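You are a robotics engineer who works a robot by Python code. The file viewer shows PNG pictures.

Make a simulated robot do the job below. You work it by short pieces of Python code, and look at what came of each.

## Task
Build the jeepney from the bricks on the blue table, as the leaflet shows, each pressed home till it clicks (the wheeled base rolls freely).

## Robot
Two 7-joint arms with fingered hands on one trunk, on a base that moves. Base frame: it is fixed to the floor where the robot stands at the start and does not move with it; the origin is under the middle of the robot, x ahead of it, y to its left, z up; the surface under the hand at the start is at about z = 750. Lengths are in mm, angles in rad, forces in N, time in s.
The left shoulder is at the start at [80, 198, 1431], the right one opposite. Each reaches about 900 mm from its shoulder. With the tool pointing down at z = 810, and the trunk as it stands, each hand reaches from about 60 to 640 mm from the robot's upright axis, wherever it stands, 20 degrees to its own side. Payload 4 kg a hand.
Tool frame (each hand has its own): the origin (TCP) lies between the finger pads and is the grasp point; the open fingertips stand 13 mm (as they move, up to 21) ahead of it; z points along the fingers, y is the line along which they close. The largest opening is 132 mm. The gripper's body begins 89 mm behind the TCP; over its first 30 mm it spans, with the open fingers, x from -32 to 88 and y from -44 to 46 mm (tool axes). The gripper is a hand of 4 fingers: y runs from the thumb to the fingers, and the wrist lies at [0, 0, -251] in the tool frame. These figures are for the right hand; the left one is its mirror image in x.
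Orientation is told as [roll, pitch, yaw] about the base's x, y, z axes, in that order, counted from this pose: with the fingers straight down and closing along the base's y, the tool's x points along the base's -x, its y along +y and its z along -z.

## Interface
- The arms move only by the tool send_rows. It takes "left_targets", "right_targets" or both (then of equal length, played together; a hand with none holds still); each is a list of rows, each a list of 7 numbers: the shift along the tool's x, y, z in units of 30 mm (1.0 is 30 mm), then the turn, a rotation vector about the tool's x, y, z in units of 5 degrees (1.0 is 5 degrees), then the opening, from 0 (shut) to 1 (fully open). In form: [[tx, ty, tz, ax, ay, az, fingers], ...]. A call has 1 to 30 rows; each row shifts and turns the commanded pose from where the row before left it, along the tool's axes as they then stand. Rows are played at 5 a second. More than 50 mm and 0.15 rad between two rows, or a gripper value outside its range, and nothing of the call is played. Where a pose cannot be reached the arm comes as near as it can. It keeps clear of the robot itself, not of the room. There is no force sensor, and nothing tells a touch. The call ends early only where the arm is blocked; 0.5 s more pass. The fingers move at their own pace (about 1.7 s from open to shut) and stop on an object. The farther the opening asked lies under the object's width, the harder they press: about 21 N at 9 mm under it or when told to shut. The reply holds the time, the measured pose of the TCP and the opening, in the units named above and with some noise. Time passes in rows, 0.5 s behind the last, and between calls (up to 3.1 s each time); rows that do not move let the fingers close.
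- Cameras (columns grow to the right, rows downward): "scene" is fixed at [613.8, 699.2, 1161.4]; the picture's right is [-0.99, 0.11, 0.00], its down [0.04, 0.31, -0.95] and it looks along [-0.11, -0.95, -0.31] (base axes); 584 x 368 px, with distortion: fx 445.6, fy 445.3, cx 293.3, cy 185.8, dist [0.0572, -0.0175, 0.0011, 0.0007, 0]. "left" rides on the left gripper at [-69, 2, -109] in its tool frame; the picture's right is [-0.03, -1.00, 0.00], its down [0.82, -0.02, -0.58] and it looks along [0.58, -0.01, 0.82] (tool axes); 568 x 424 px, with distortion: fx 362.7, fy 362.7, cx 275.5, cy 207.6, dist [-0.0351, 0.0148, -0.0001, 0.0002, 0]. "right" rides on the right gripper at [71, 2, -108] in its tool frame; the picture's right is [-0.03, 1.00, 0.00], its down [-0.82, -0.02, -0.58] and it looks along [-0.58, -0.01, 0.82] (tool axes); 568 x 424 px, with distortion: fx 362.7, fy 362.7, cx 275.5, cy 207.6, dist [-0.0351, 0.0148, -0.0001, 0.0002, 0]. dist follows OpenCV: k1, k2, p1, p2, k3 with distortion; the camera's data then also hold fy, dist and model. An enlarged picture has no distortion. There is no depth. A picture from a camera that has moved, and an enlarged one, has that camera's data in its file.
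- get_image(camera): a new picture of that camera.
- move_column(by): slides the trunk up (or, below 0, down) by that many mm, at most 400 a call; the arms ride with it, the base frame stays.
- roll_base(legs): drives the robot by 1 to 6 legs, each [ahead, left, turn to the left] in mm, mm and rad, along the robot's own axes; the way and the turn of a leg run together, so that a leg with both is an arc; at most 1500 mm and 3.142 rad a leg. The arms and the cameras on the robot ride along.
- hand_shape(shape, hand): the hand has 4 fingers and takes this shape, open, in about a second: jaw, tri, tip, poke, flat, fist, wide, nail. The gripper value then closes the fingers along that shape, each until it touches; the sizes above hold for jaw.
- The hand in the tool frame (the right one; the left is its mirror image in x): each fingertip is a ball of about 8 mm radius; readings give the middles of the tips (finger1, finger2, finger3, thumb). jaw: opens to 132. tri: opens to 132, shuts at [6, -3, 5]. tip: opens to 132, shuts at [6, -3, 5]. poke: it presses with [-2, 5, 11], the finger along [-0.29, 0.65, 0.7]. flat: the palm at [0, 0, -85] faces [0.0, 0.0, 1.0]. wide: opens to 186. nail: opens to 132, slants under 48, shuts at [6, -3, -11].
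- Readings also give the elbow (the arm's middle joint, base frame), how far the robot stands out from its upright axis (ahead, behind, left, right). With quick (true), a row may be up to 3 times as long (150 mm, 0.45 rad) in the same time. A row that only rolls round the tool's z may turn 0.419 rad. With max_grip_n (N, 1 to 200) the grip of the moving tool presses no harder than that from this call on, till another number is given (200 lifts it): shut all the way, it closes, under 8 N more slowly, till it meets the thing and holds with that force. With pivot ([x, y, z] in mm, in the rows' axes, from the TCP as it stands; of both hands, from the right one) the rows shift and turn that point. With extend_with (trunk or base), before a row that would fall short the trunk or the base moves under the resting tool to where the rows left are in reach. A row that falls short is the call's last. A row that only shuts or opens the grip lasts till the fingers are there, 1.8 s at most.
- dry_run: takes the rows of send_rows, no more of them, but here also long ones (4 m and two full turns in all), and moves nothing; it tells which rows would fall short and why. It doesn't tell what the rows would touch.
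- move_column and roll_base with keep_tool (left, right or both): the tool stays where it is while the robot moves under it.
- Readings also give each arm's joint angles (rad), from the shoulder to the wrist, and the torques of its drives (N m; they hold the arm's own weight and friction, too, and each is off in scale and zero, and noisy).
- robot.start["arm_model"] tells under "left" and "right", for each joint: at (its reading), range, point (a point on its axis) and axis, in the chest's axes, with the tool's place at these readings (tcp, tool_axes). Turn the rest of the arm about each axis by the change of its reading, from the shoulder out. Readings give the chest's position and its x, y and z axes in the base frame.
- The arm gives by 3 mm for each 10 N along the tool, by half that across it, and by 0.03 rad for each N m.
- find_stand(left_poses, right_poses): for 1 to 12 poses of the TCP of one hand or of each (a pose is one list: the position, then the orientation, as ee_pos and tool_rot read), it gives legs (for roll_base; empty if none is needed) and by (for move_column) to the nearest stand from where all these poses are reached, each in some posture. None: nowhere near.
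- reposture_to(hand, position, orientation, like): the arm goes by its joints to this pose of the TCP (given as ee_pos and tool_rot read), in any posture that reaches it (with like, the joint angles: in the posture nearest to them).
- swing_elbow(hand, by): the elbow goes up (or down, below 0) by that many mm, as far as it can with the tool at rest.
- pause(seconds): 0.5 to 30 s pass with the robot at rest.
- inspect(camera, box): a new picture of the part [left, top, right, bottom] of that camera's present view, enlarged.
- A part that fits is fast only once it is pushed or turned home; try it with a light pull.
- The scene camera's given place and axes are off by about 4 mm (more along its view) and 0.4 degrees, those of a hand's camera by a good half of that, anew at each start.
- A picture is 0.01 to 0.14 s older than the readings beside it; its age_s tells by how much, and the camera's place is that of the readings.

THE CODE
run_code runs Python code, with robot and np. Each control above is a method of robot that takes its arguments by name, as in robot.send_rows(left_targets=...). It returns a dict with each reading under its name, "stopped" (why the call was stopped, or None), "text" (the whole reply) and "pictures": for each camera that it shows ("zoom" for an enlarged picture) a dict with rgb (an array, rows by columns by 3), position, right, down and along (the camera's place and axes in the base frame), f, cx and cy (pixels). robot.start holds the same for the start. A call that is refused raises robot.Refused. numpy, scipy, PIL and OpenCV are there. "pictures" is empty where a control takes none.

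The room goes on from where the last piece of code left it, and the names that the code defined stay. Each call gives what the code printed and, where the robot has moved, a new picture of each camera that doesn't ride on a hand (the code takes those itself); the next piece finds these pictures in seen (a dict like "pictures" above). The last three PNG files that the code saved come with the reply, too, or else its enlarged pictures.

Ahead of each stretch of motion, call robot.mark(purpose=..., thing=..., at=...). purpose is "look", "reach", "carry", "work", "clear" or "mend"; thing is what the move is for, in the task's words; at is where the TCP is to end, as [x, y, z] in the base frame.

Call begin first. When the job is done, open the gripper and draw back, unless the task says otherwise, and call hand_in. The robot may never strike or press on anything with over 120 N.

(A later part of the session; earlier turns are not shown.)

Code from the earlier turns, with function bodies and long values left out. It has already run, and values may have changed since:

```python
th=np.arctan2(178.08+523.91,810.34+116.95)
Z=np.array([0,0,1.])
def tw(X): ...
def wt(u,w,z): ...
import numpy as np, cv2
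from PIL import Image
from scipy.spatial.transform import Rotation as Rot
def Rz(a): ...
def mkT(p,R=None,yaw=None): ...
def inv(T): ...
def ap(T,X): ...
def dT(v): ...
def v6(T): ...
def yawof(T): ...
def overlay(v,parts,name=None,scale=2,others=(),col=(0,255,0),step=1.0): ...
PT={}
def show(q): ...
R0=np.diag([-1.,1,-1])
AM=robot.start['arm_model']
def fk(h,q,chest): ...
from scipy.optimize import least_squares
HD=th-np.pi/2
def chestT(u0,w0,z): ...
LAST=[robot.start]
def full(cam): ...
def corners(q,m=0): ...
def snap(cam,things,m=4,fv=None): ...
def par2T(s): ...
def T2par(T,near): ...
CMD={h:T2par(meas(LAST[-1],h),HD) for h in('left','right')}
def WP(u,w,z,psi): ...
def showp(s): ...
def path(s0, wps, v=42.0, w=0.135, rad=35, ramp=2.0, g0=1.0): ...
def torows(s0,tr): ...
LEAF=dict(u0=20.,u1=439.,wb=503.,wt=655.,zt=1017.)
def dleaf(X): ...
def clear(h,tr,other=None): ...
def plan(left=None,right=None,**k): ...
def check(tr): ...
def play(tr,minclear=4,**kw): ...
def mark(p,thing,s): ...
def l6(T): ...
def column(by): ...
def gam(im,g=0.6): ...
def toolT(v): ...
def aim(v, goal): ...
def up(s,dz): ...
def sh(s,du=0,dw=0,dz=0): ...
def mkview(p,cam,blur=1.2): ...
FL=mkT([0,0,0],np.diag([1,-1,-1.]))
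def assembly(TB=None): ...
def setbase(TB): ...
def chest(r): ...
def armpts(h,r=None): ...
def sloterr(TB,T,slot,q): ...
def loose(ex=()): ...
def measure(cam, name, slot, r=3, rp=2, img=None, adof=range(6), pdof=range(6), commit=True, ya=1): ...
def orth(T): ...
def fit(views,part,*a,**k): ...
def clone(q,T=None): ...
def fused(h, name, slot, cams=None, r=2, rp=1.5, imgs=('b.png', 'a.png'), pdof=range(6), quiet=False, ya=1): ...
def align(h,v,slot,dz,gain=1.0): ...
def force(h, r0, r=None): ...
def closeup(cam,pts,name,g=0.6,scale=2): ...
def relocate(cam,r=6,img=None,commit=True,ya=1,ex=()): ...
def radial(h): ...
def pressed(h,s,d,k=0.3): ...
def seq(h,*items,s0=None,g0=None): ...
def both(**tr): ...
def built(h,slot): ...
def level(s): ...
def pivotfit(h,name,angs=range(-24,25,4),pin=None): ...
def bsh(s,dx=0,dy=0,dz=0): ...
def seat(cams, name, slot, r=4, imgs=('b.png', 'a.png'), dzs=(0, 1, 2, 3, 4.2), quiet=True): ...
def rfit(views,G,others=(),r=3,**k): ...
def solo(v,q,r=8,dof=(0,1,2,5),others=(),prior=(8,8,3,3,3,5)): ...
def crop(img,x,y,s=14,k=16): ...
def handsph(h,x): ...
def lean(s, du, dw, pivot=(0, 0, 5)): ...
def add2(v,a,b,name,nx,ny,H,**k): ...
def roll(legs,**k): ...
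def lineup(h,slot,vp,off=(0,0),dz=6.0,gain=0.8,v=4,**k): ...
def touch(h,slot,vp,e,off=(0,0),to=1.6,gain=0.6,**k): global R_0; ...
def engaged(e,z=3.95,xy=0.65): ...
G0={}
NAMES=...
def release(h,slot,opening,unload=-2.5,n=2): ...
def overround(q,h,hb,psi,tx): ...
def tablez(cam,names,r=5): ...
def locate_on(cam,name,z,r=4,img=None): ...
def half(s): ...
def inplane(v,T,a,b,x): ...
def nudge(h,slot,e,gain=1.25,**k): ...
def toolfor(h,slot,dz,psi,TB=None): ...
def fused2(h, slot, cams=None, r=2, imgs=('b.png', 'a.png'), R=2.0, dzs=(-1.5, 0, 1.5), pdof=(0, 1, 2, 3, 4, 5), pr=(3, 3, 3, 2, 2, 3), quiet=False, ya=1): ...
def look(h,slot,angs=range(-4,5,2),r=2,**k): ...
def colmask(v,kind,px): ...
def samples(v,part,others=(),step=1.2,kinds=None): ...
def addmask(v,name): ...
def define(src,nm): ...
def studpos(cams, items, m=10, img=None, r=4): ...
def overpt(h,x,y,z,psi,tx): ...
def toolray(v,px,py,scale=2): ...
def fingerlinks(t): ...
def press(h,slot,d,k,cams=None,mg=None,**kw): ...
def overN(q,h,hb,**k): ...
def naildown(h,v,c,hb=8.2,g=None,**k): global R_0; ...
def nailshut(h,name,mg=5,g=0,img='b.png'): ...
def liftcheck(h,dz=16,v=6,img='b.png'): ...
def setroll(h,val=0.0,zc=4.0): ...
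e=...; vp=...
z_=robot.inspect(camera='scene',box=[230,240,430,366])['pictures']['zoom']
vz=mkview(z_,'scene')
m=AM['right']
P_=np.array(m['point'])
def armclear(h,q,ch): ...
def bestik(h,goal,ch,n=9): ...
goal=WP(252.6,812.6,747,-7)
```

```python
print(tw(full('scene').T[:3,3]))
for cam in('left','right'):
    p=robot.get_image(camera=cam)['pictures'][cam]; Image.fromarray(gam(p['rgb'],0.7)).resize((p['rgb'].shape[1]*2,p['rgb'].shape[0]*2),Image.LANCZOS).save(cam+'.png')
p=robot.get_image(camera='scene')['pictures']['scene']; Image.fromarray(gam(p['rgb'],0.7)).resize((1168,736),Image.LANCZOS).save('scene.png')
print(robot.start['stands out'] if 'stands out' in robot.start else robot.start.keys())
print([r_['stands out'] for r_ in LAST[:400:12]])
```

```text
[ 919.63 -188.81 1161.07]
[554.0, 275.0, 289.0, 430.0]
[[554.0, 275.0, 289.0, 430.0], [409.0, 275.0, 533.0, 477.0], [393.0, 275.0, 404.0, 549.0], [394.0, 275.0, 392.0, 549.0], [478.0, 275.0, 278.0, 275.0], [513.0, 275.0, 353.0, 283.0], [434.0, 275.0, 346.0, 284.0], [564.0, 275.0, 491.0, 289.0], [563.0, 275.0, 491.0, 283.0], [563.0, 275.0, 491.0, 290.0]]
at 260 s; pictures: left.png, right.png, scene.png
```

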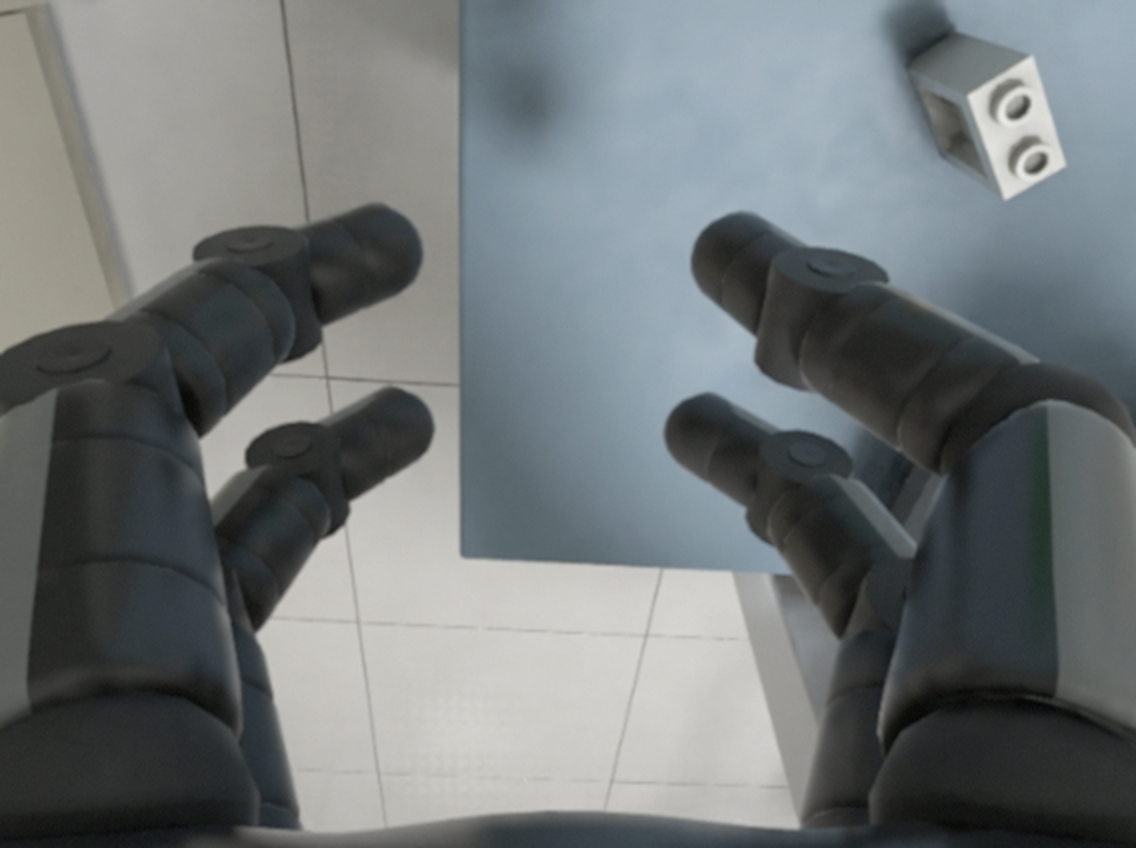

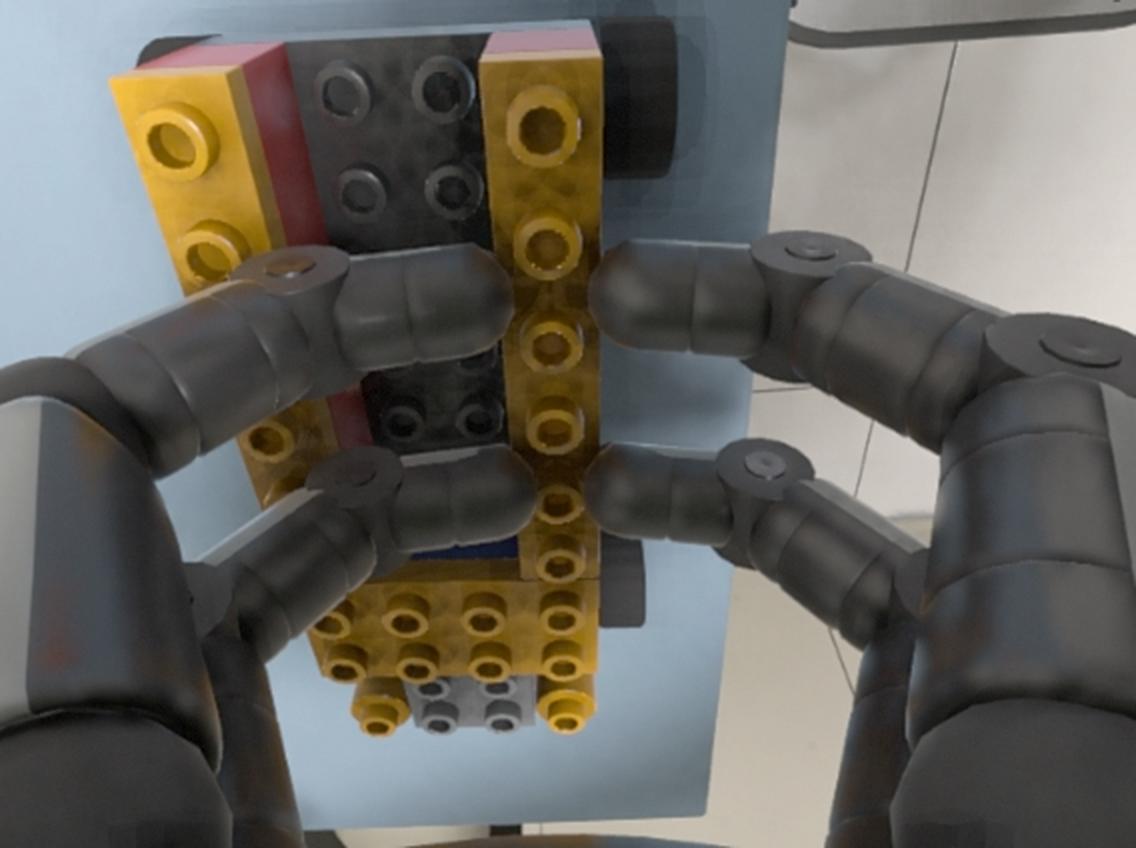

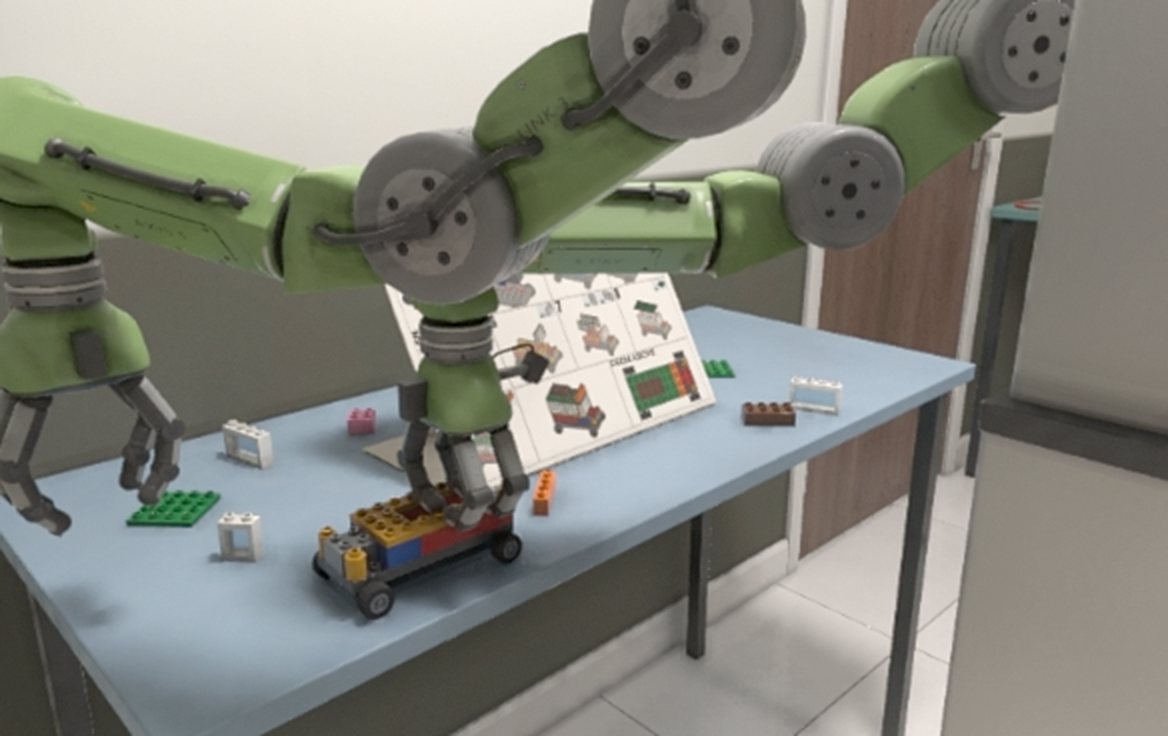

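```python
def bearing(cam,px,py):
    o,d=full(cam).ray((px+.5)/2-.5,(py+.5)/2-.5); return tw(o),tw(d)
def isect(a,b):
    (o1,d1),(o2,d2)=a,b; t=np.linalg.solve(np.array([d1[:2],-d2[:2]]).T,(o2-o1)[:2]); return o1+d1*t[0],o2+d2*t[1]
for sp_ in[(945,730),(983,440),(982,410),(1012,390)]:
    for lp in[(778,580),(820,708),(735,575)]: print(sp_,lp,isect(bearing('scene',*sp_),bearing('left',*lp)))
b=LAST[-1]['robot x, y, heading']; print(tw([b[0],b[1],0]))
```

```text
(945, 730) (778, 580) (array([460.17, -14.5 , 794.89]), array([460.17, -14.5 , 414.21]))
(945, 730) (820, 708) (array([460.79, -14.73, 795.39]), array([460.79, -14.73, 574.67]))
(945, 730) (735, 575) (array([501.96, -30.35, 828.21]), array([501.96, -30.35, 394.74]))
(983, 440) (778, 580) (array([460.71, -13.41, 979.01]), array([460.71, -13.41, 415.22]))
(983, 440) (820, 708) (array([461.34, -13.65, 979.25]), array([461.34, -13.65, 575.38]))
(983, 440) (735, 575) (array([502.39, -29.34, 995.54]), array([502.39, -29.34, 395.69]))
(982, 410) (778, 580) (array([461.85, -11.15, 995.67]), array([461.85, -11.15, 417.32]))
(982, 410) (820, 708) (array([462.47, -11.39, 995.9 ]), array([462.47, -11.39, 576.88]))
(982, 410) (735, 575) (array([ 503.28,  -27.23, 1010.64]), array([503.28, -27.23, 397.66]))
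(1012, 390) (778, 580) (array([ 456.25,  -22.29, 1008.31]), array([456.25, -22.29, 406.98]))
(1012, 390) (820, 708) (array([ 456.89,  -22.52, 1008.52]), array([456.89, -22.52, 569.53]))
(1012, 390) (735, 575) (array([ 498.9 ,  -37.61, 1022.37]), array([498.9 , -37.61, 387.95]))
[332.89  51.33   0.  ]
at 260 s; pictures: none, as the robot has not moved
```

```python
print([(np.round(r_['right_joint angles'][:4],2).tolist(),np.round(tw(r_['right_ee_pos']))[:3].tolist()) for r_ in LAST[-16::3]])
def sdist(h,goal,u0,w0,zc):
    S_=np.array([u0+(198 if h=='left' else -198),w0+79.5,zc]); Wr=tw(ap(par2T(goal),[0,0,-251])); return np.linalg.norm(Wr-S_)
for u0 in(333,400):
  for w0 in(270,280,290,305):
    for zc in(1425,):
        o=bestik('right',goal,chestT(u0,w0,zc),9); print(u0,w0,zc,'dist %.0f'%sdist('right',goal,u0,w0,zc),[(round(x[0]),np.round(x[1][2:4],2).tolist()) for x in o])
```

```text
[([0.04, -0.43, 0.52, 1.47], [122.0, 418.0, 747.0]), ([-0.87, 0.23, 0.48, 0.91], [504.0, 443.0, 815.0]), ([-0.89, 0.27, 0.43, 0.87], [508.0, 443.0, 800.0]), ([0.51, 0.14, 0.33, 1.04], [-77.0, 512.0, 748.0]), ([-0.95, 0.05, 0.67, 0.92], [505.0, 397.0, 816.0]), ([-0.96, 0.09, 0.62, 0.89], [509.0, 395.0, 799.0])]
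333 270 1425 dist 641 [(30, [-0.15, 0.55]), (33, [-0.4, 0.64]), (40, [0.1, 0.3]), (48, [0.21, 0.12])]
333 280 1425 dist 634 [(22, [-0.15, 0.69]), (24, [-0.4, 0.79]), (27, [0.1, 0.5]), (50, [0.34, 0.06])]
333 290 1425 dist 626 [(16, [-0.15, 0.79]), (17, [-0.4, 0.9]), (20, [0.1, 0.62]), (32, [0.35, 0.33]), (47, [0.48, 0.04])]
333 305 1425 dist 616 [(8, [-0.15, 0.91]), (10, [-0.4, 1.02]), (12, [0.1, 0.75]), (21, [0.35, 0.51]), (42, [0.6, 0.1]), (44, [0.64, 0.04])]
400 270 1425 dist 632 [(19, [-0.15, 0.71]), (20, [-0.4, 0.82]), (23, [0.1, 0.53]), (42, [0.35, 0.14]), (47, [0.4, 0.04])]
400 280 1425 dist 625 [(13, [-0.15, 0.81]), (14, [-0.4, 0.92]), (17, [0.1, 0.64]), (28, [0.35, 0.37]), (45, [0.51, 0.04])]
400 290 1425 dist 617 [(8, [-0.15, 0.89]), (9, [-0.4, 1.0]), (12, [0.1, 0.73]), (21, [0.35, 0.49]), (43, [0.62, 0.04]), (44, [0.6, 0.04])]
400 305 1425 dist 607 [(2, [-0.15, 1.0]), (3, [-0.4, 1.11]), (5, [0.1, 0.84]), (13, [0.35, 0.62]), (27, [0.6, 0.31]), (41, [0.75, 0.04]), (42, [0.73, 0.04])]
at 260 s; pictures: none, as the robot has not moved
```

```python
a=up(G0['right'],-0.6)
PRE=WP(201,575,1000,-7)
w_=[(level(sh(a,-8,3,45)),dict(v=16,r=25)),(WP(380,470,920,45),dict(v=42,r=90,g=42/132)),(PRE,dict(v=42))]
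t2=path(a,w_,g0=22/132); print(len(t2),clear('right',t2))
full_=np.vstack([np.r_[a,22/132][None],t2]); print(robot.dry_run(right_targets=torows(CMD['right'],full_[:30]))['text'])
ch=chestT(385,275,1425)
for z_ in(1073,950,850,790,747):
    o=bestik('right',WP(253,812.6,z_,-7),ch,7); print(z_,[(round(x[0]),np.round(x[1][1:4],2).tolist()) for x in o])
```

```text
17 (np.float64(30.8), np.float64(158.3))
every row is in reach
right fingertips at the last pose, as now bent (base frame): [[510.0, -315.0, 1015.0], [527.0, -347.0, 1015.0], [507.0, -359.0, 1015.0], [487.0, -329.0, 1015.0]]
1073 [(157, [0.08, 1.01, 0.98]), (158, [0.07, 1.02, 0.97]), (187, [-0.02, 1.27, 0.71]), (235, [-0.06, 1.61, 0.25])]
950 [(98, [0.44, -0.07, 1.55]), (98, [0.61, -0.4, 1.72]), (104, [0.27, 0.27, 1.35]), (116, [0.13, 0.6, 1.1]), (133, [0.0, 0.94, 0.79]), (155, [-0.07, 1.27, 0.39]), (171, [-0.05, 1.47, 0.04])]
850 [(53, [0.41, -0.07, 1.27]), (53, [0.58, -0.4, 1.43]), (58, [0.26, 0.27, 1.05]), (69, [0.13, 0.6, 0.76]), (86, [0.07, 0.94, 0.36]), (100, [0.08, 1.13, 0.04]), (100, [0.09, 1.11, 0.04])]
790 [(27, [0.45, -0.07, 1.0]), (27, [0.63, -0.4, 1.16]), (33, [0.32, 0.27, 0.76]), (48, [0.23, 0.6, 0.39]), (64, [0.26, 0.79, 0.04])]
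747 [(18, [0.55, -0.07, 0.7]), (19, [0.72, -0.4, 0.85]), (29, [0.45, 0.27, 0.38]), (46, [0.48, 0.44, 0.04])]
at 260 s; pictures: scene
```

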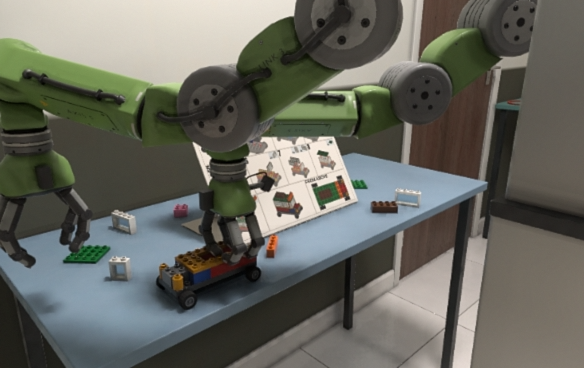

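```python
a=release('right','y16N',22,unload=-0.6)
goal=WP(253,812.6,747,-7); mark('reach',NAMES['rp'],goal)
r=play(plan(right=w_))
relocate('scene',img='a.png'); seat(['scene'],'y16b','y16N',imgs=(None,),dzs=(0,1))
column(72); print(armpts('right'),armpts('left'),LAST[-1]['stands out'])
```

```text
t 263.2 right u 510.4 w 395.2 z 801.4 psi 87.3 tilt 0.07 0.40 | err [ 1.11 -0.47  2.05  0.2  -0.07  0.06] open 22.0 q7 -1.50 chest 1353
[[18.3, 18.2, -11.0], [-18.8, 18.3, -12.0], [-18.3, -17.2, -12.3], [17.7, -19.3, -11.5]]
t 267.3 right u 200.5 w 576.2 z 1001.9 psi -6.9 tilt -0.03 0.05 | err [-0.54  1.19  1.9   0.06 -0.03  0.05] open 40.8 q7 -0.28 chest 1351
   scene: assembly q 0.09 n 2734  u 532.2 w 425.4 z 773.5 yaw -1.60 tilt [0.   0.12]
   scene: assembly q 0.10 n 3723  u 527.8 w 427.2 z 772.9 yaw -0.92 tilt [0.03 0.08]
y16b in y16N: dxyz [-0.06  0.04  0.7 ] rot [ 0.46 -0.31  0.32] q 0.09 corner gaps [0.38 0.51 0.89 1.02]
t 268.7 left u 756.9 w 518.1 z 933.2 psi 2.7 tilt 0.08 -0.01 | err [ 1.92 -1.92 -0.8  -0.26  0.08 -0.01] open 45.2 q7 -2.84 chest 1422
t 268.7 right u 201.2 w 577.1 z 1072.2 psi -6.8 tilt -0.09 0.15 | err [ 0.15  2.09  0.2   0.17 -0.09  0.15] open 40.8 q7 -0.27 chest 1422
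[[ 136.18  132.57 1522.77]
 [ 135.99  132.48 1422.77]
 [ 132.73  112.46 1256.08]
 [ 158.1   281.96 1243.48]
 [ 173.57  384.77 1247.37]
 [ 202.08  574.52 1326.2 ]
 [ 201.95  574.76 1256.2 ]] [[ 531.18  131.92 1522.19]
 [ 530.98  131.84 1422.19]
 [ 529.87  130.22 1254.26]
 [ 602.33  253.29 1158.88]
 [ 654.58  341.96 1143.42]
 [ 757.84  517.   1185.64]
 [ 757.92  517.01 1115.64]] [583.0, 275.0, 491.0, 275.0]
at 269 s; pictures: scene, a.png
```

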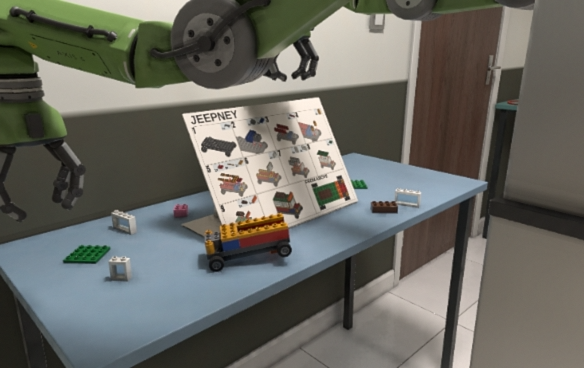

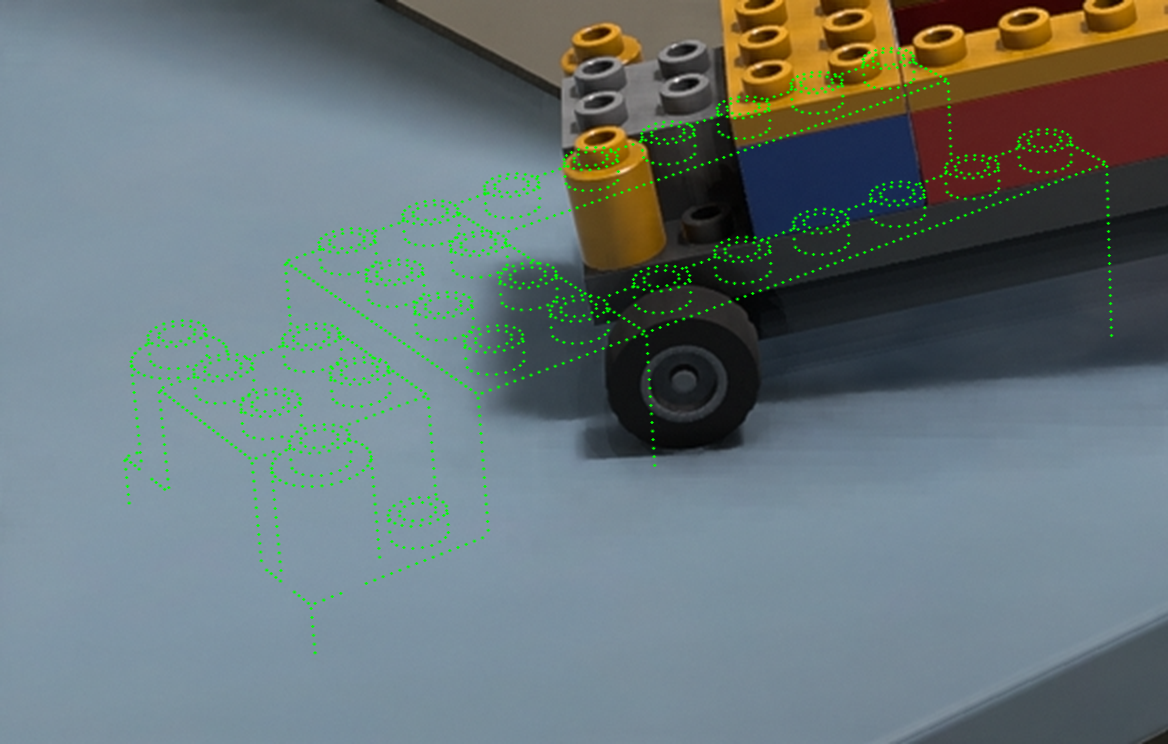

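```python
z_=robot.inspect(camera='scene',box=[180,190,320,285])['pictures']['zoom']; vz=mkview(z_,'scene'); Image.fromarray(gam(vz.rgb,0.8)).resize((vz.w*2,vz.h*2),Image.LANCZOS).save('a.png')
for cam in('left','right'):
    p=robot.get_image(camera=cam)['pictures'][cam]; Image.fromarray(gam(p['rgb'],0.8)).resize((p['rgb'].shape[1]*2,p['rgb'].shape[0]*2),Image.LANCZOS).save(cam+'.png')
```

```text
at 269 s; pictures: a.png, left.png, right.png
```

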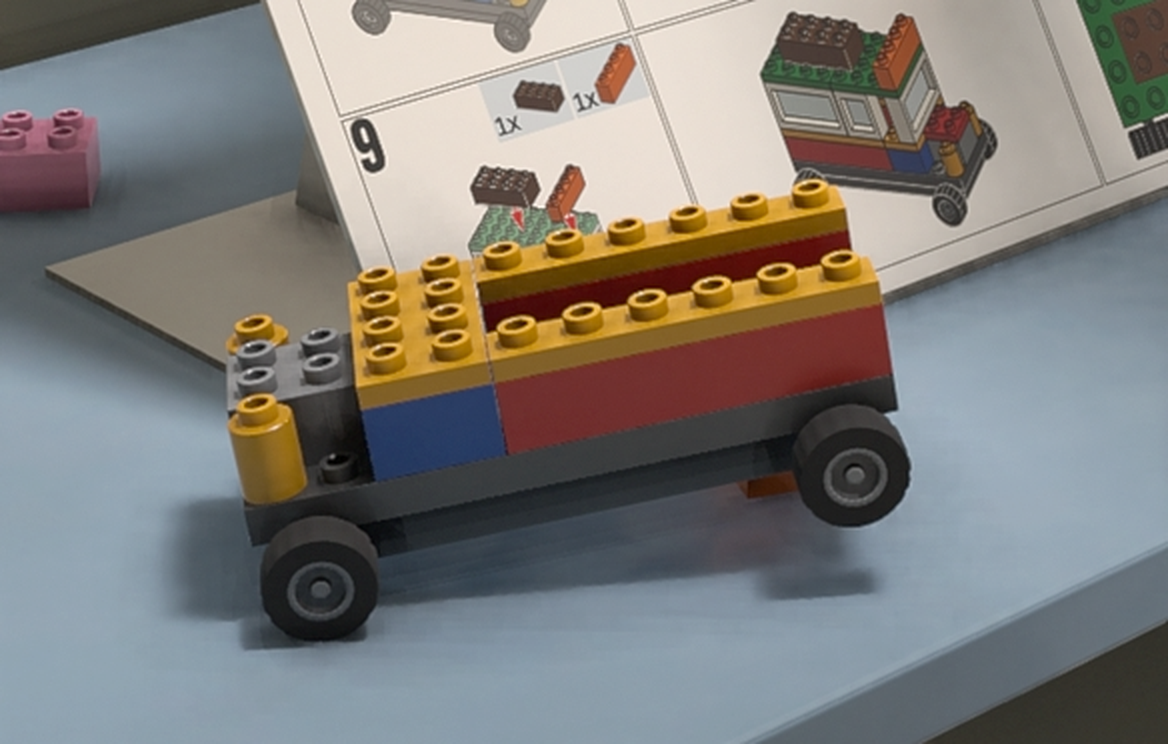

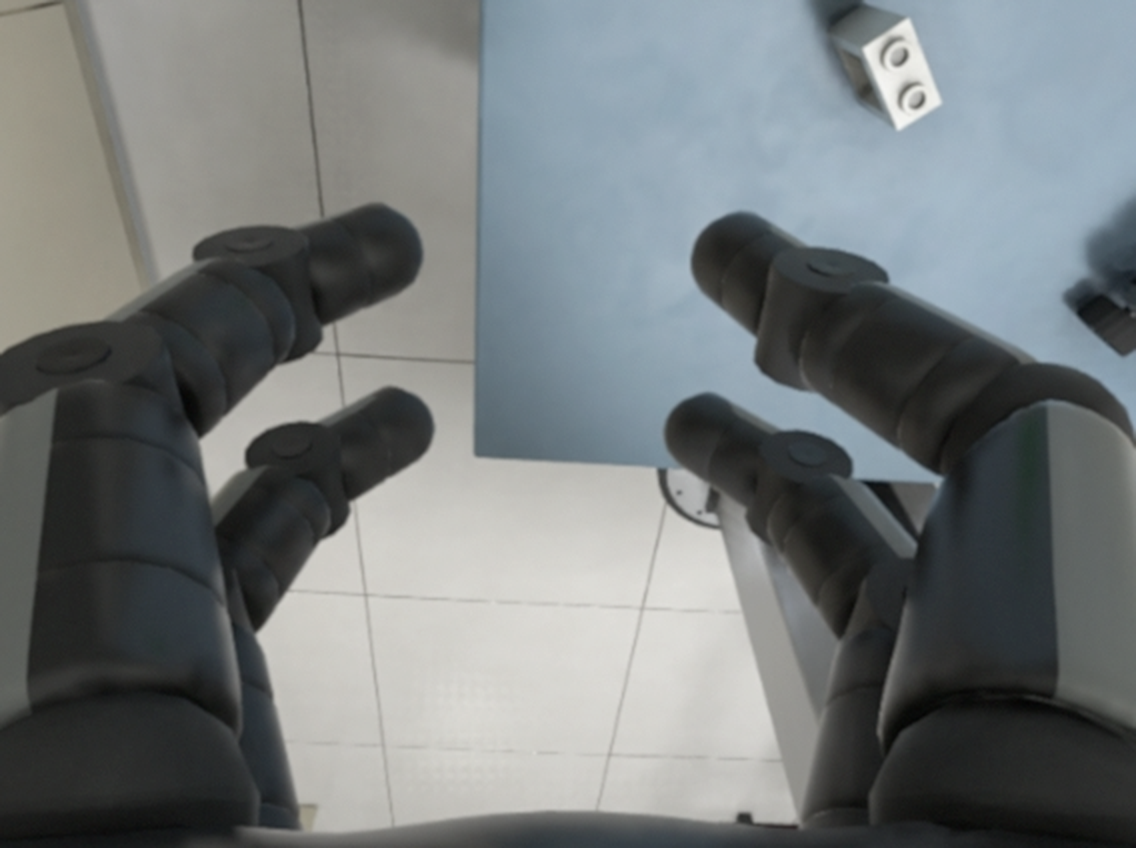

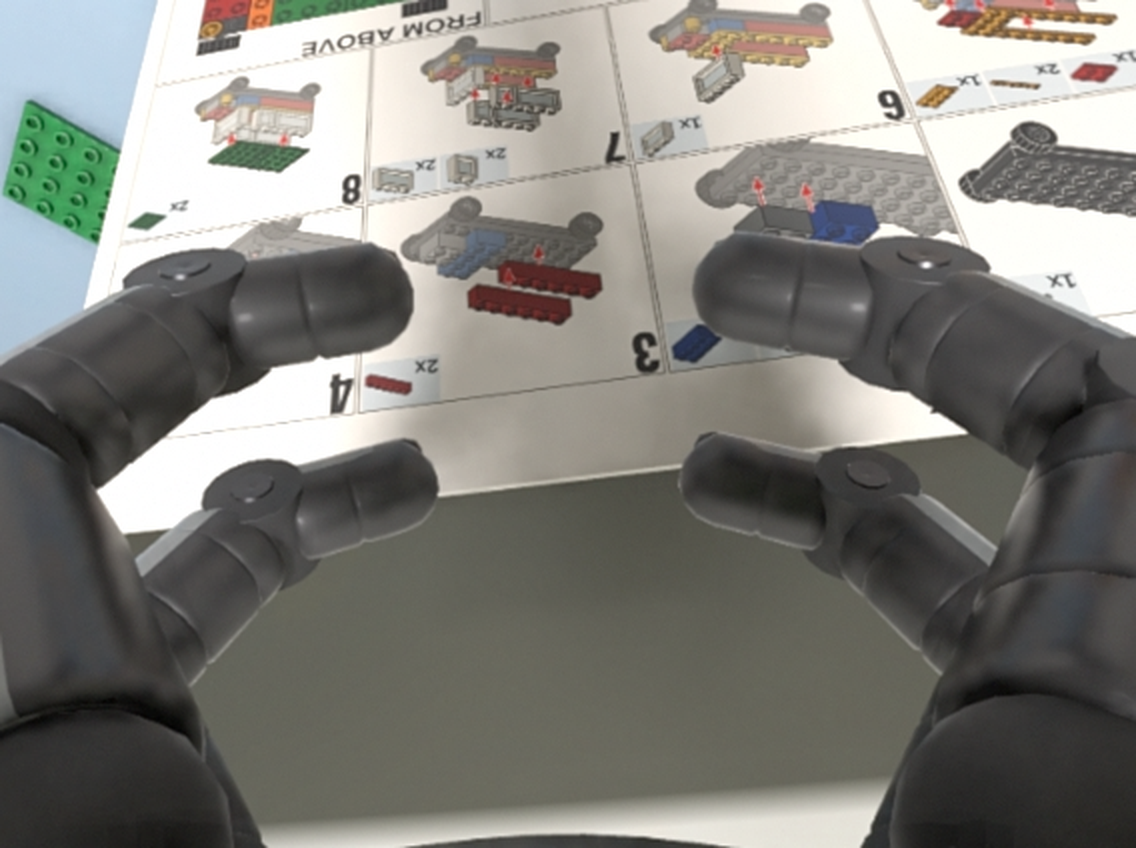

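```python
X=np.array([[72,24,32.8],[72,-24,32.8],[72,8,32.8],[56,8,32.8],[72,-8,32.8],[56,-8,32.8],[40,24,39.2],[24,24,39.2],[40,-24,39.2],[24,-24,39.2],[8,24,39.2],[-72,24,39.2],[8,-24,39.2],[-72,-24,39.2]])
uv=(np.array([(259,402),(253,322),(255,375),(322,362),(255,349),(319,335),(385,350),(451,338),(376,274),(440,262),(516,323),(841,258),(501,250),(811,187)])+.5)/2-.5
T0=mkT(wt(470,450,780),yaw=th+np.radians(-25))
def pnp(v,X,uv,T0):
    s=least_squares(lambda x:(v.proj(ap(T0@dT(np.r_[x[:3],x[3:]/100]),X))-uv).ravel(),np.zeros(6)); return T0@dT(np.r_[s.x[:3],s.x[3:]/100]),np.abs(s.fun).max()
Tb,err=pnp(vz,X,uv,T0); print(err)
def showbase(T): print('u %.1f w %.1f z %.1f yaw %.2f tilt'%(*tw(T[:3,3]),np.degrees(yawof(T)-th)),np.degrees(l6(mkT([0,0,0],yaw=-yawof(T))@T)[3:5]))
showbase(Tb)
H=assembly(Tb); s=fit([vz],H[0],(),dof=range(6),rngs=(1,0.8,0.6,0.5,0.4,0.3),group=H[1:]); print(s); showbase(H[0].T); setbase(H[0].T)
overlay(vz,H+[PT['orange']],'a.png',step=1.5)
print(ap(inv(H[0].T),corners(PT['orange'],0) if False else PT['orange'].T[:3,3]))
print([ (r_['clock'],r_['right_gripper_width'],r_['right_fingertips']) for r_ in LAST[-4:]])
```

```text
1.1537273933014376
u 430.3 w 451.1 z 781.0 yaw -32.70 tilt [0.29 7.83]
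{'n': 2643, 'inl': 0.76, 'rms': 0.41, 'sd': array([0.03, 0.3 , 0.13, 0.05, 0.04, 0.06])}
u 428.9 w 453.6 z 779.7 yaw -32.85 tilt [-0.14  7.91]
[-46.74 -22.09 -38.47]
[(260.3, 13.3, [[18.4, 12.6, -13.6], [-18.8, 11.9, -12.2], [-17.8, -11.4, -13.0], [17.9, -13.6, -12.6]]), (263.2, 22.0, [[18.3, 18.2, -11.0], [-18.8, 18.3, -12.0], [-18.3, -17.2, -12.3], [17.7, -19.3, -11.5]]), (267.3, 40.8, [[17.7, 28.6, -11.9], [-18.1, 28.4, -11.4], [-18.3, -29.7, -10.6], [18.0, -27.4, -11.2]]), (268.7, 40.8, [[17.7, 28.6, -11.9], [-18.1, 28.4, -11.4], [-18.3, -29.7, -10.6], [18.0, -27.4, -11.2]])]
at 269 s; pictures: a.png
```

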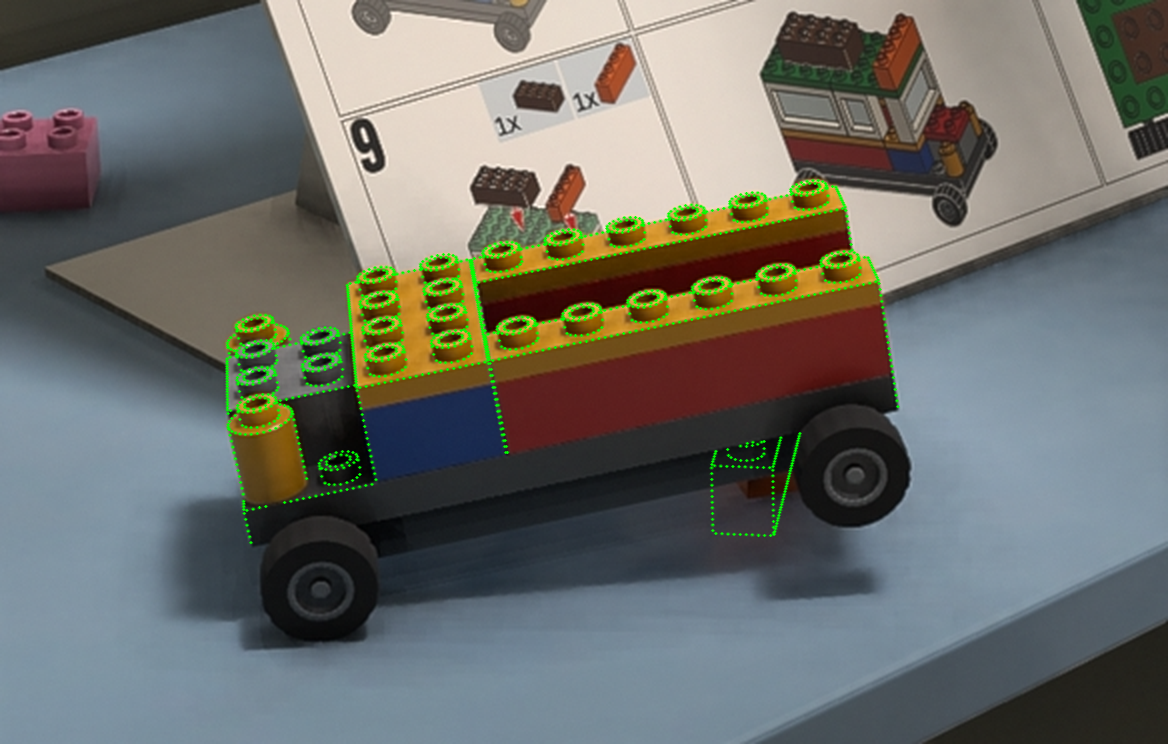

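```python
for px,py in[(748,497),(792,492)]: X_=vz.hit((px+.5)/2-.5,(py+.5)/2-.5,748); print(tw(X_),ap(inv(PT['base'].T),X_))
def onbase(h,x,y,zball,psi,TB=None):
    TB=PT['base'].T if TB is None else TB
    k=np.round((HD+np.radians(psi)-yawof(TB))/np.pi); T=TB@mkT([x,y,zball+5],Rz(k*np.pi)@R0); return T2par(T,HD+np.radians(psi))
gg=onbase('left',2,0,7,57); hov=onbase('left',2,0,7+62,57); print(showp(gg),showp(hov))
tr=plan(left=[(sh(hov,70,0,45),dict(v=40,g=88/132,r=50)),(hov,dict(v=22))]); check(tr)
t2=path(hov,[gg],g0=88/132); print(clear('left',t2))
```

```text
[382.46 437.94 748.  ] [-42.64 -11.95 -37.95]
[372.25 432.19 748.  ] [-54.22 -12.66 -39.56]
u 431.9 w 455.5 z 791.3 psi 57.2 tilt -0.73 7.87 u 439.2 w 460.0 z 852.7 psi 57.2 tilt -0.73 7.87
left 13 rows; clearance leaflet/other hand (np.float64(28.3), np.float64(174.8))
every row is in reach
left fingertips at the last pose, as now bent (base frame): [[642.0, -69.0, 844.0], [607.0, -70.0, 850.0], [611.0, -131.0, 850.0], [648.0, -130.0, 845.0]]
(np.float64(1.6), np.float64(174.7))
at 269 s; pictures: scene
```

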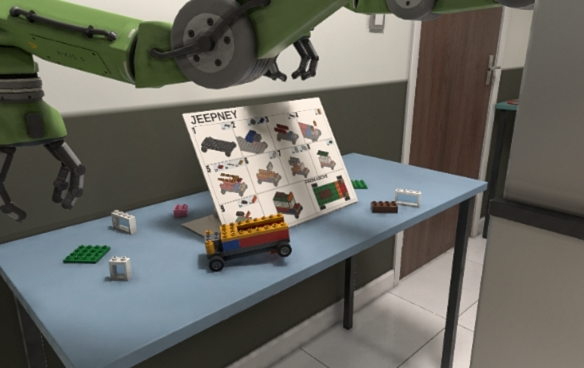

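```python
for x,y,zb,g in[(2,0,7,76),(-6,0,9,76),(-6,2,9,76),(-8,2,12,75)]:
    s=onbase('left',x,y,zb,57); X_,r_=handsph('left',np.r_[s,g/132]); d=dleaf(X_)-r_; k_=d.argmin(); print(x,y,zb,g,round(d.min(),1),k_,tw(X_[k_]))
# leaflet edge check against the scene picture
pts=np.array([wt(LEAF['u1'],LEAF['wb'],750),wt(LEAF['u0'],LEAF['wb'],750),wt(LEAF['u0'],LEAF['wt'],LEAF['zt']),wt(LEAF['u1'],LEAF['wt'],LEAF['zt'])])
z_=robot.inspect(camera='scene',box=[170,85,380,250])['pictures']['zoom']; v2=mkview(z_,'scene'); im=np.array(Image.fromarray(v2.rgb).resize((v2.w*2,v2.h*2),Image.LANCZOS))
uv=(v2.proj(pts)+.5)*2-.5; cv2.polylines(im,[np.round(uv).astype(np.int32)],True,(0,255,0),1); Image.fromarray(im).save('a.png')
```

```text
2 0 7 76 5.1 19 [418.77 512.71 804.33]
-6 0 9 76 10.2 19 [412.35 508.56 807.41]
-6 2 9 76 11.7 19 [413.43 506.88 807.41]
-8 2 12 75 14.3 19 [412.31 505.72 810.59]
at 269 s; pictures: a.png
```

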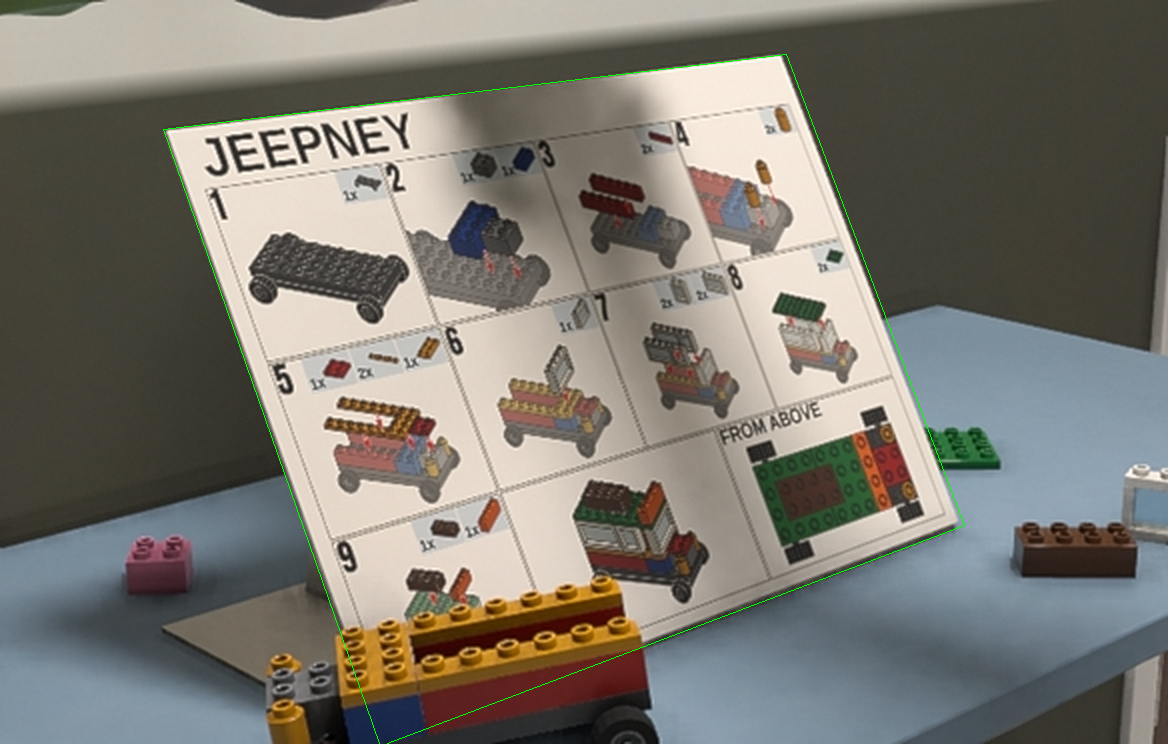

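```python
gg=onbase('left',-5,1.5,8,57); hov=onbase('left',-5,1.5,8+55,57)
mark('mend','jeepney (back onto its wheels)',gg)
tr=plan(left=[(sh(hov,70,-5,45),dict(v=40,g=76/132,r=50)),(hov,dict(v=22))])
r=play(tr,max_grip_n=200); print(r['left_fingertips'])
def relocate6(cam,r=5,img=None,commit=True,ex=()):
    G=assembly(); va=snap(cam,G,m=6+r/2); H,s=rfit([va],G,loose(ex),r=r,dof=(0,1,2,5),K=3,ya=2,prior=[8,8,3,3,3,5])
    s=fit([va],H[0],loose(ex),dof=range(6),rngs=(0.8,0.6,0.5,0.4,0.3),group=H[1:],prior=[5,5,5,2,2,2]); print(cam,'q',s['inl'],s['n'],end=' '); showbase(H[0].T)
    if commit: setbase(H[0].T)
    if img: overlay(va,H,img,others=loose(ex),step=1.5)
    return va
relocate6('scene',ex=['orange'],commit=False)
va=relocate6('left',img='b.png',ex=['orange'])
p=robot.get_image(camera='left')['pictures']['left']; Image.fromarray(gam(p['rgb'],0.7)).resize((1136,848),Image.LANCZOS).save('left.png')
```

```text
t 271.7 left u 433.5 w 452.3 z 847.6 psi 56.9 tilt -0.61 7.71 | err [-0.   -2.23 -0.13 -0.21  0.12 -0.16] open 75.8 q7 -1.09 chest 1422
[[-17.8, 45.8, 5.9], [18.0, 45.5, 5.7], [18.0, -46.5, 4.5], [-19.7, -46.4, 4.9]]
scene q 0.75 2330 u 428.7 w 453.5 z 779.7 yaw -32.97 tilt [-0.14  7.9 ]
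left q 0.77 2803 u 429.0 w 454.5 z 780.3 yaw -32.99 tilt [-0.09  7.84]
at 272 s; pictures: scene, b.png, left.png
```

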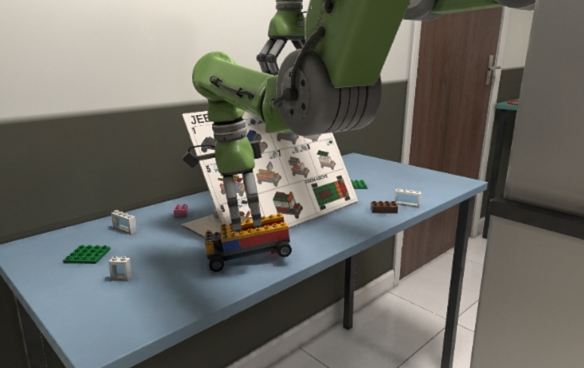

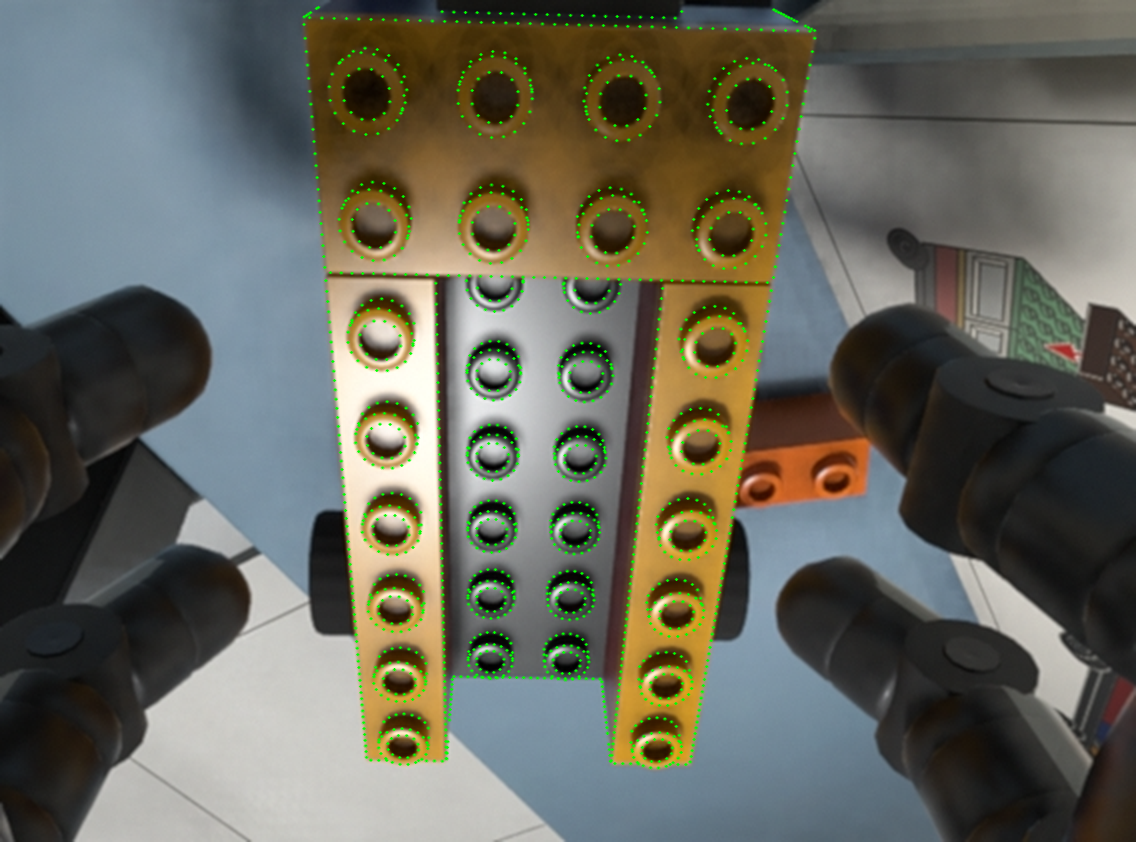

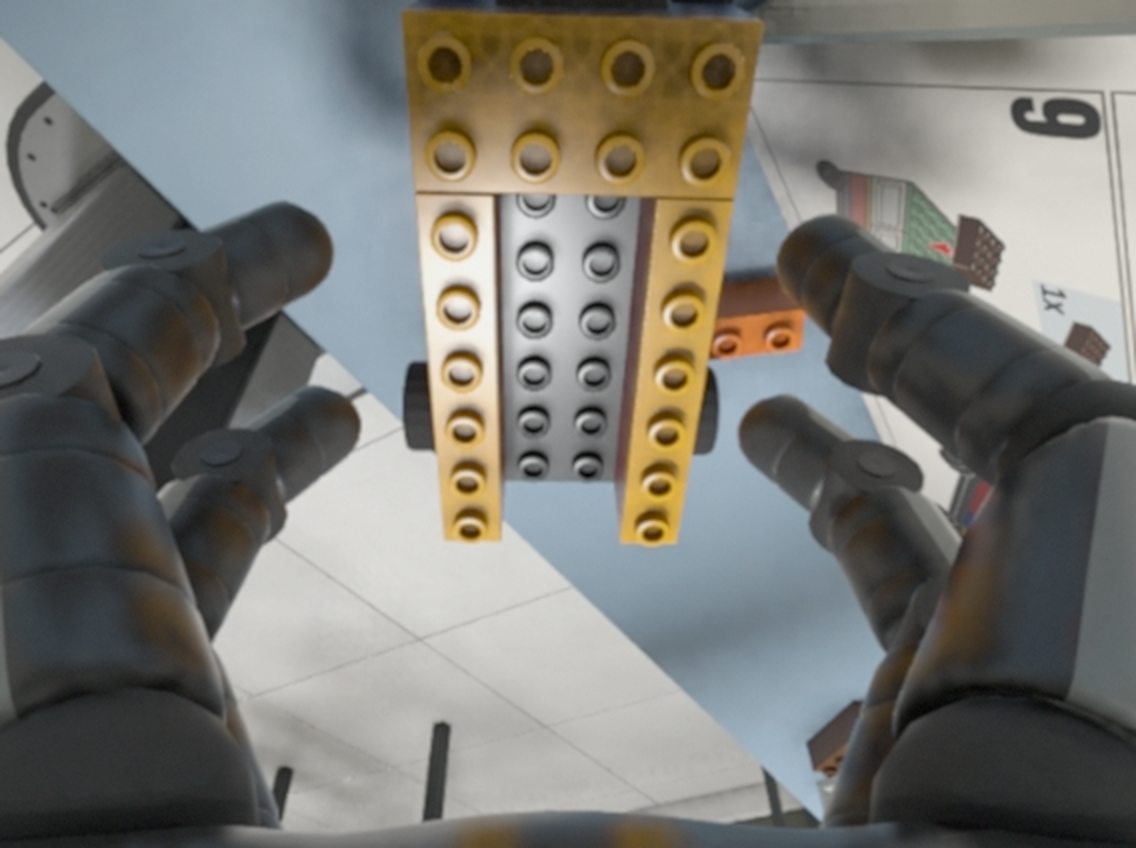

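```python
S_=[va.hit((px+.5)/2-.5,(py+.5)/2-.5,749+23.2) for px,py in[(761,488),(836,480)]]; d_=S_[1]-S_[0]; print(np.linalg.norm(d_)); d_/=np.linalg.norm(d_)
PT['orange'].T=mkT(S_[1]-24*d_-Z*23.2,yaw=np.arctan2(d_[1],d_[0])); print(show(PT['orange']),ap(inv(PT['base'].T),np.array(S_)))
gg=onbase('left',-5,1.0,8,57); s=aim(va,gg); print(showp(s))
R_0=LAST[-1]
r=play(plan(left=[(s,dict(v=12))])); print(force('left',R_0))
va=relocate6('left',r=3,img='b.png'); print(v6(inv(PT['base'].T)@toolT(va)@FL))
```

```text
16.033115187684555
orange  u 365.7 w 464.1 z 749.0  yaw(vs u) -113.9 [[-45.11 -50.36 -14.45]
 [-42.6  -66.19 -14.13]]
u 425.8 w 453.4 z 795.4 psi 57.1 tilt -0.72 8.00
t 273.4 left u 426.5 w 452.3 z 796.1 psi 56.9 tilt -0.55 7.77 | err [ 0.76 -1.06  0.67 -0.13  0.17 -0.23] open 75.8 q7 -0.97 chest 1422
[ 2.43 -1.44  2.65]
left q 0.71 2854 u 429.4 w 454.7 z 780.5 yaw -32.94 tilt [-0.16  7.87]
[  -4.69    0.25   12.92    0.03    0.18 -179.86]
at 273 s; pictures: scene, b.png
```

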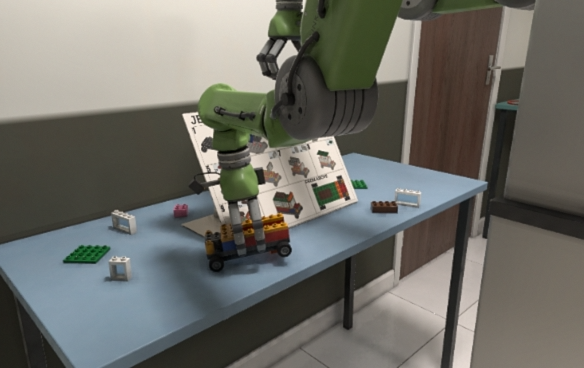

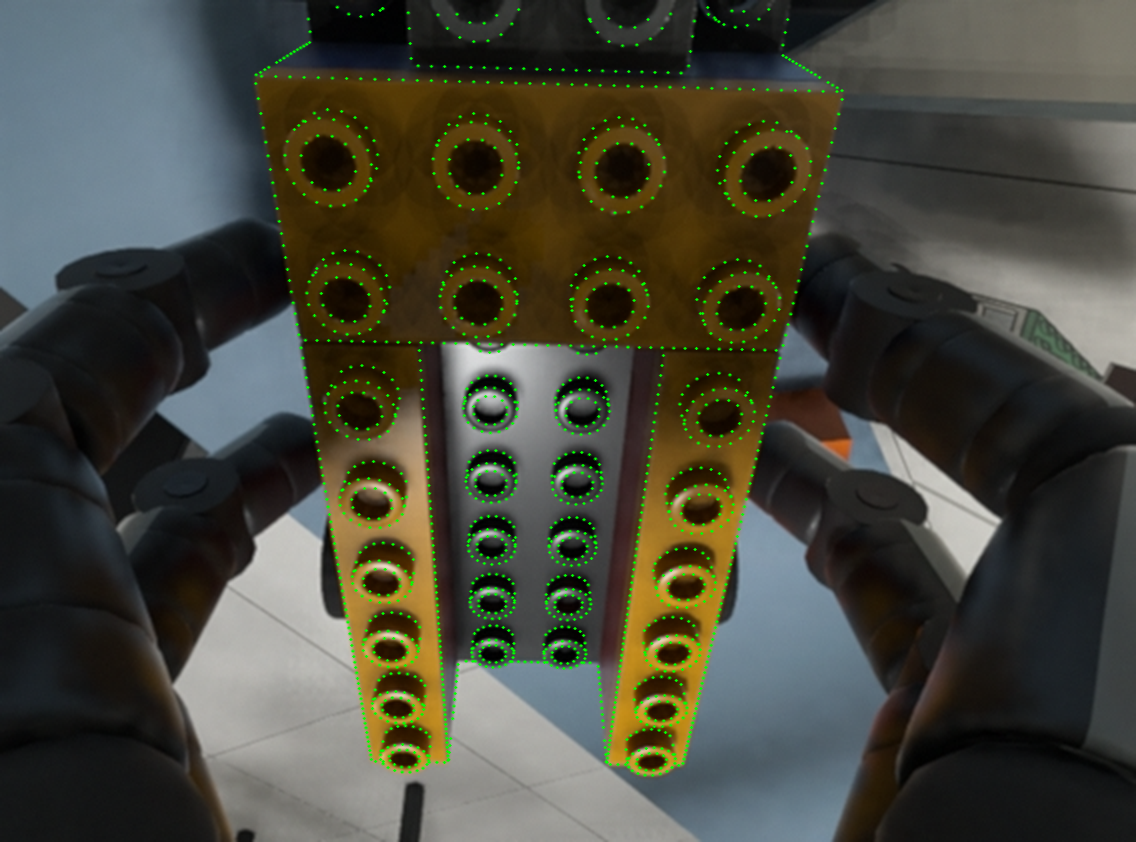

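```python
r=play(both(left=seq('left',('grip',53,2),('wait',2))),max_grip_n=10); print(r['left_fingertips'])
va=relocate6('left',r=3); TBh=inv(toolT(va))@PT['base'].T; print(v6(inv(TBh)@FL))
r=play(plan(left=[(sh(CMD['left'],3,-4,28),dict(v=7))])); print(r['left_fingertips'],force('left',R_0))
setbase(toolT(full('left'))@TBh); va=relocate6('left',r=3,img='b.png',ex=['orange']); TBh=inv(toolT(va))@PT['base'].T; print(v6(inv(TBh)@FL))
relocate6('scene',img='a.png',commit=False,ex=['orange'])
```

```text
t 274.8 left u 426.7 w 452.2 z 796.0 psi 56.9 tilt -0.61 7.77 | err [ 0.88 -1.22  0.57 -0.13  0.11 -0.23] open 58.9 q7 -0.97 chest 1422
[[-18.4, 36.6, 4.9], [18.9, 37.1, 5.3], [18.3, -37.3, 5.0], [-18.1, -37.3, 5.3]]
left q 0.73 2853 u 429.7 w 454.5 z 780.7 yaw -33.02 tilt [-0.07  8.01]
[  -4.85    0.13   12.5     0.28   -0.07 -179.79]
t 276.5 left u 429.7 w 447.5 z 824.1 psi 57.0 tilt -0.72 7.76 | err [ 0.94 -1.93  0.67 -0.12  0.   -0.24] open 58.9 q7 -1.03 chest 1422
[[-18.4, 36.6, 4.9], [18.9, 37.1, 5.3], [18.3, -37.3, 5.0], [-18.1, -37.3, 5.3]] [ 2.03 -2.61  2.46]
left q 0.73 2850 u 431.7 w 449.5 z 809.8 yaw -33.01 tilt [0.02 8.  ]
[  -4.91    0.1    12.47    0.42   -0.22 -179.84]
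scene q 0.79 1827 u 432.8 w 448.4 z 808.6 yaw -33.09 tilt [0.   8.15]
at 277 s; pictures: scene, b.png, a.png
```

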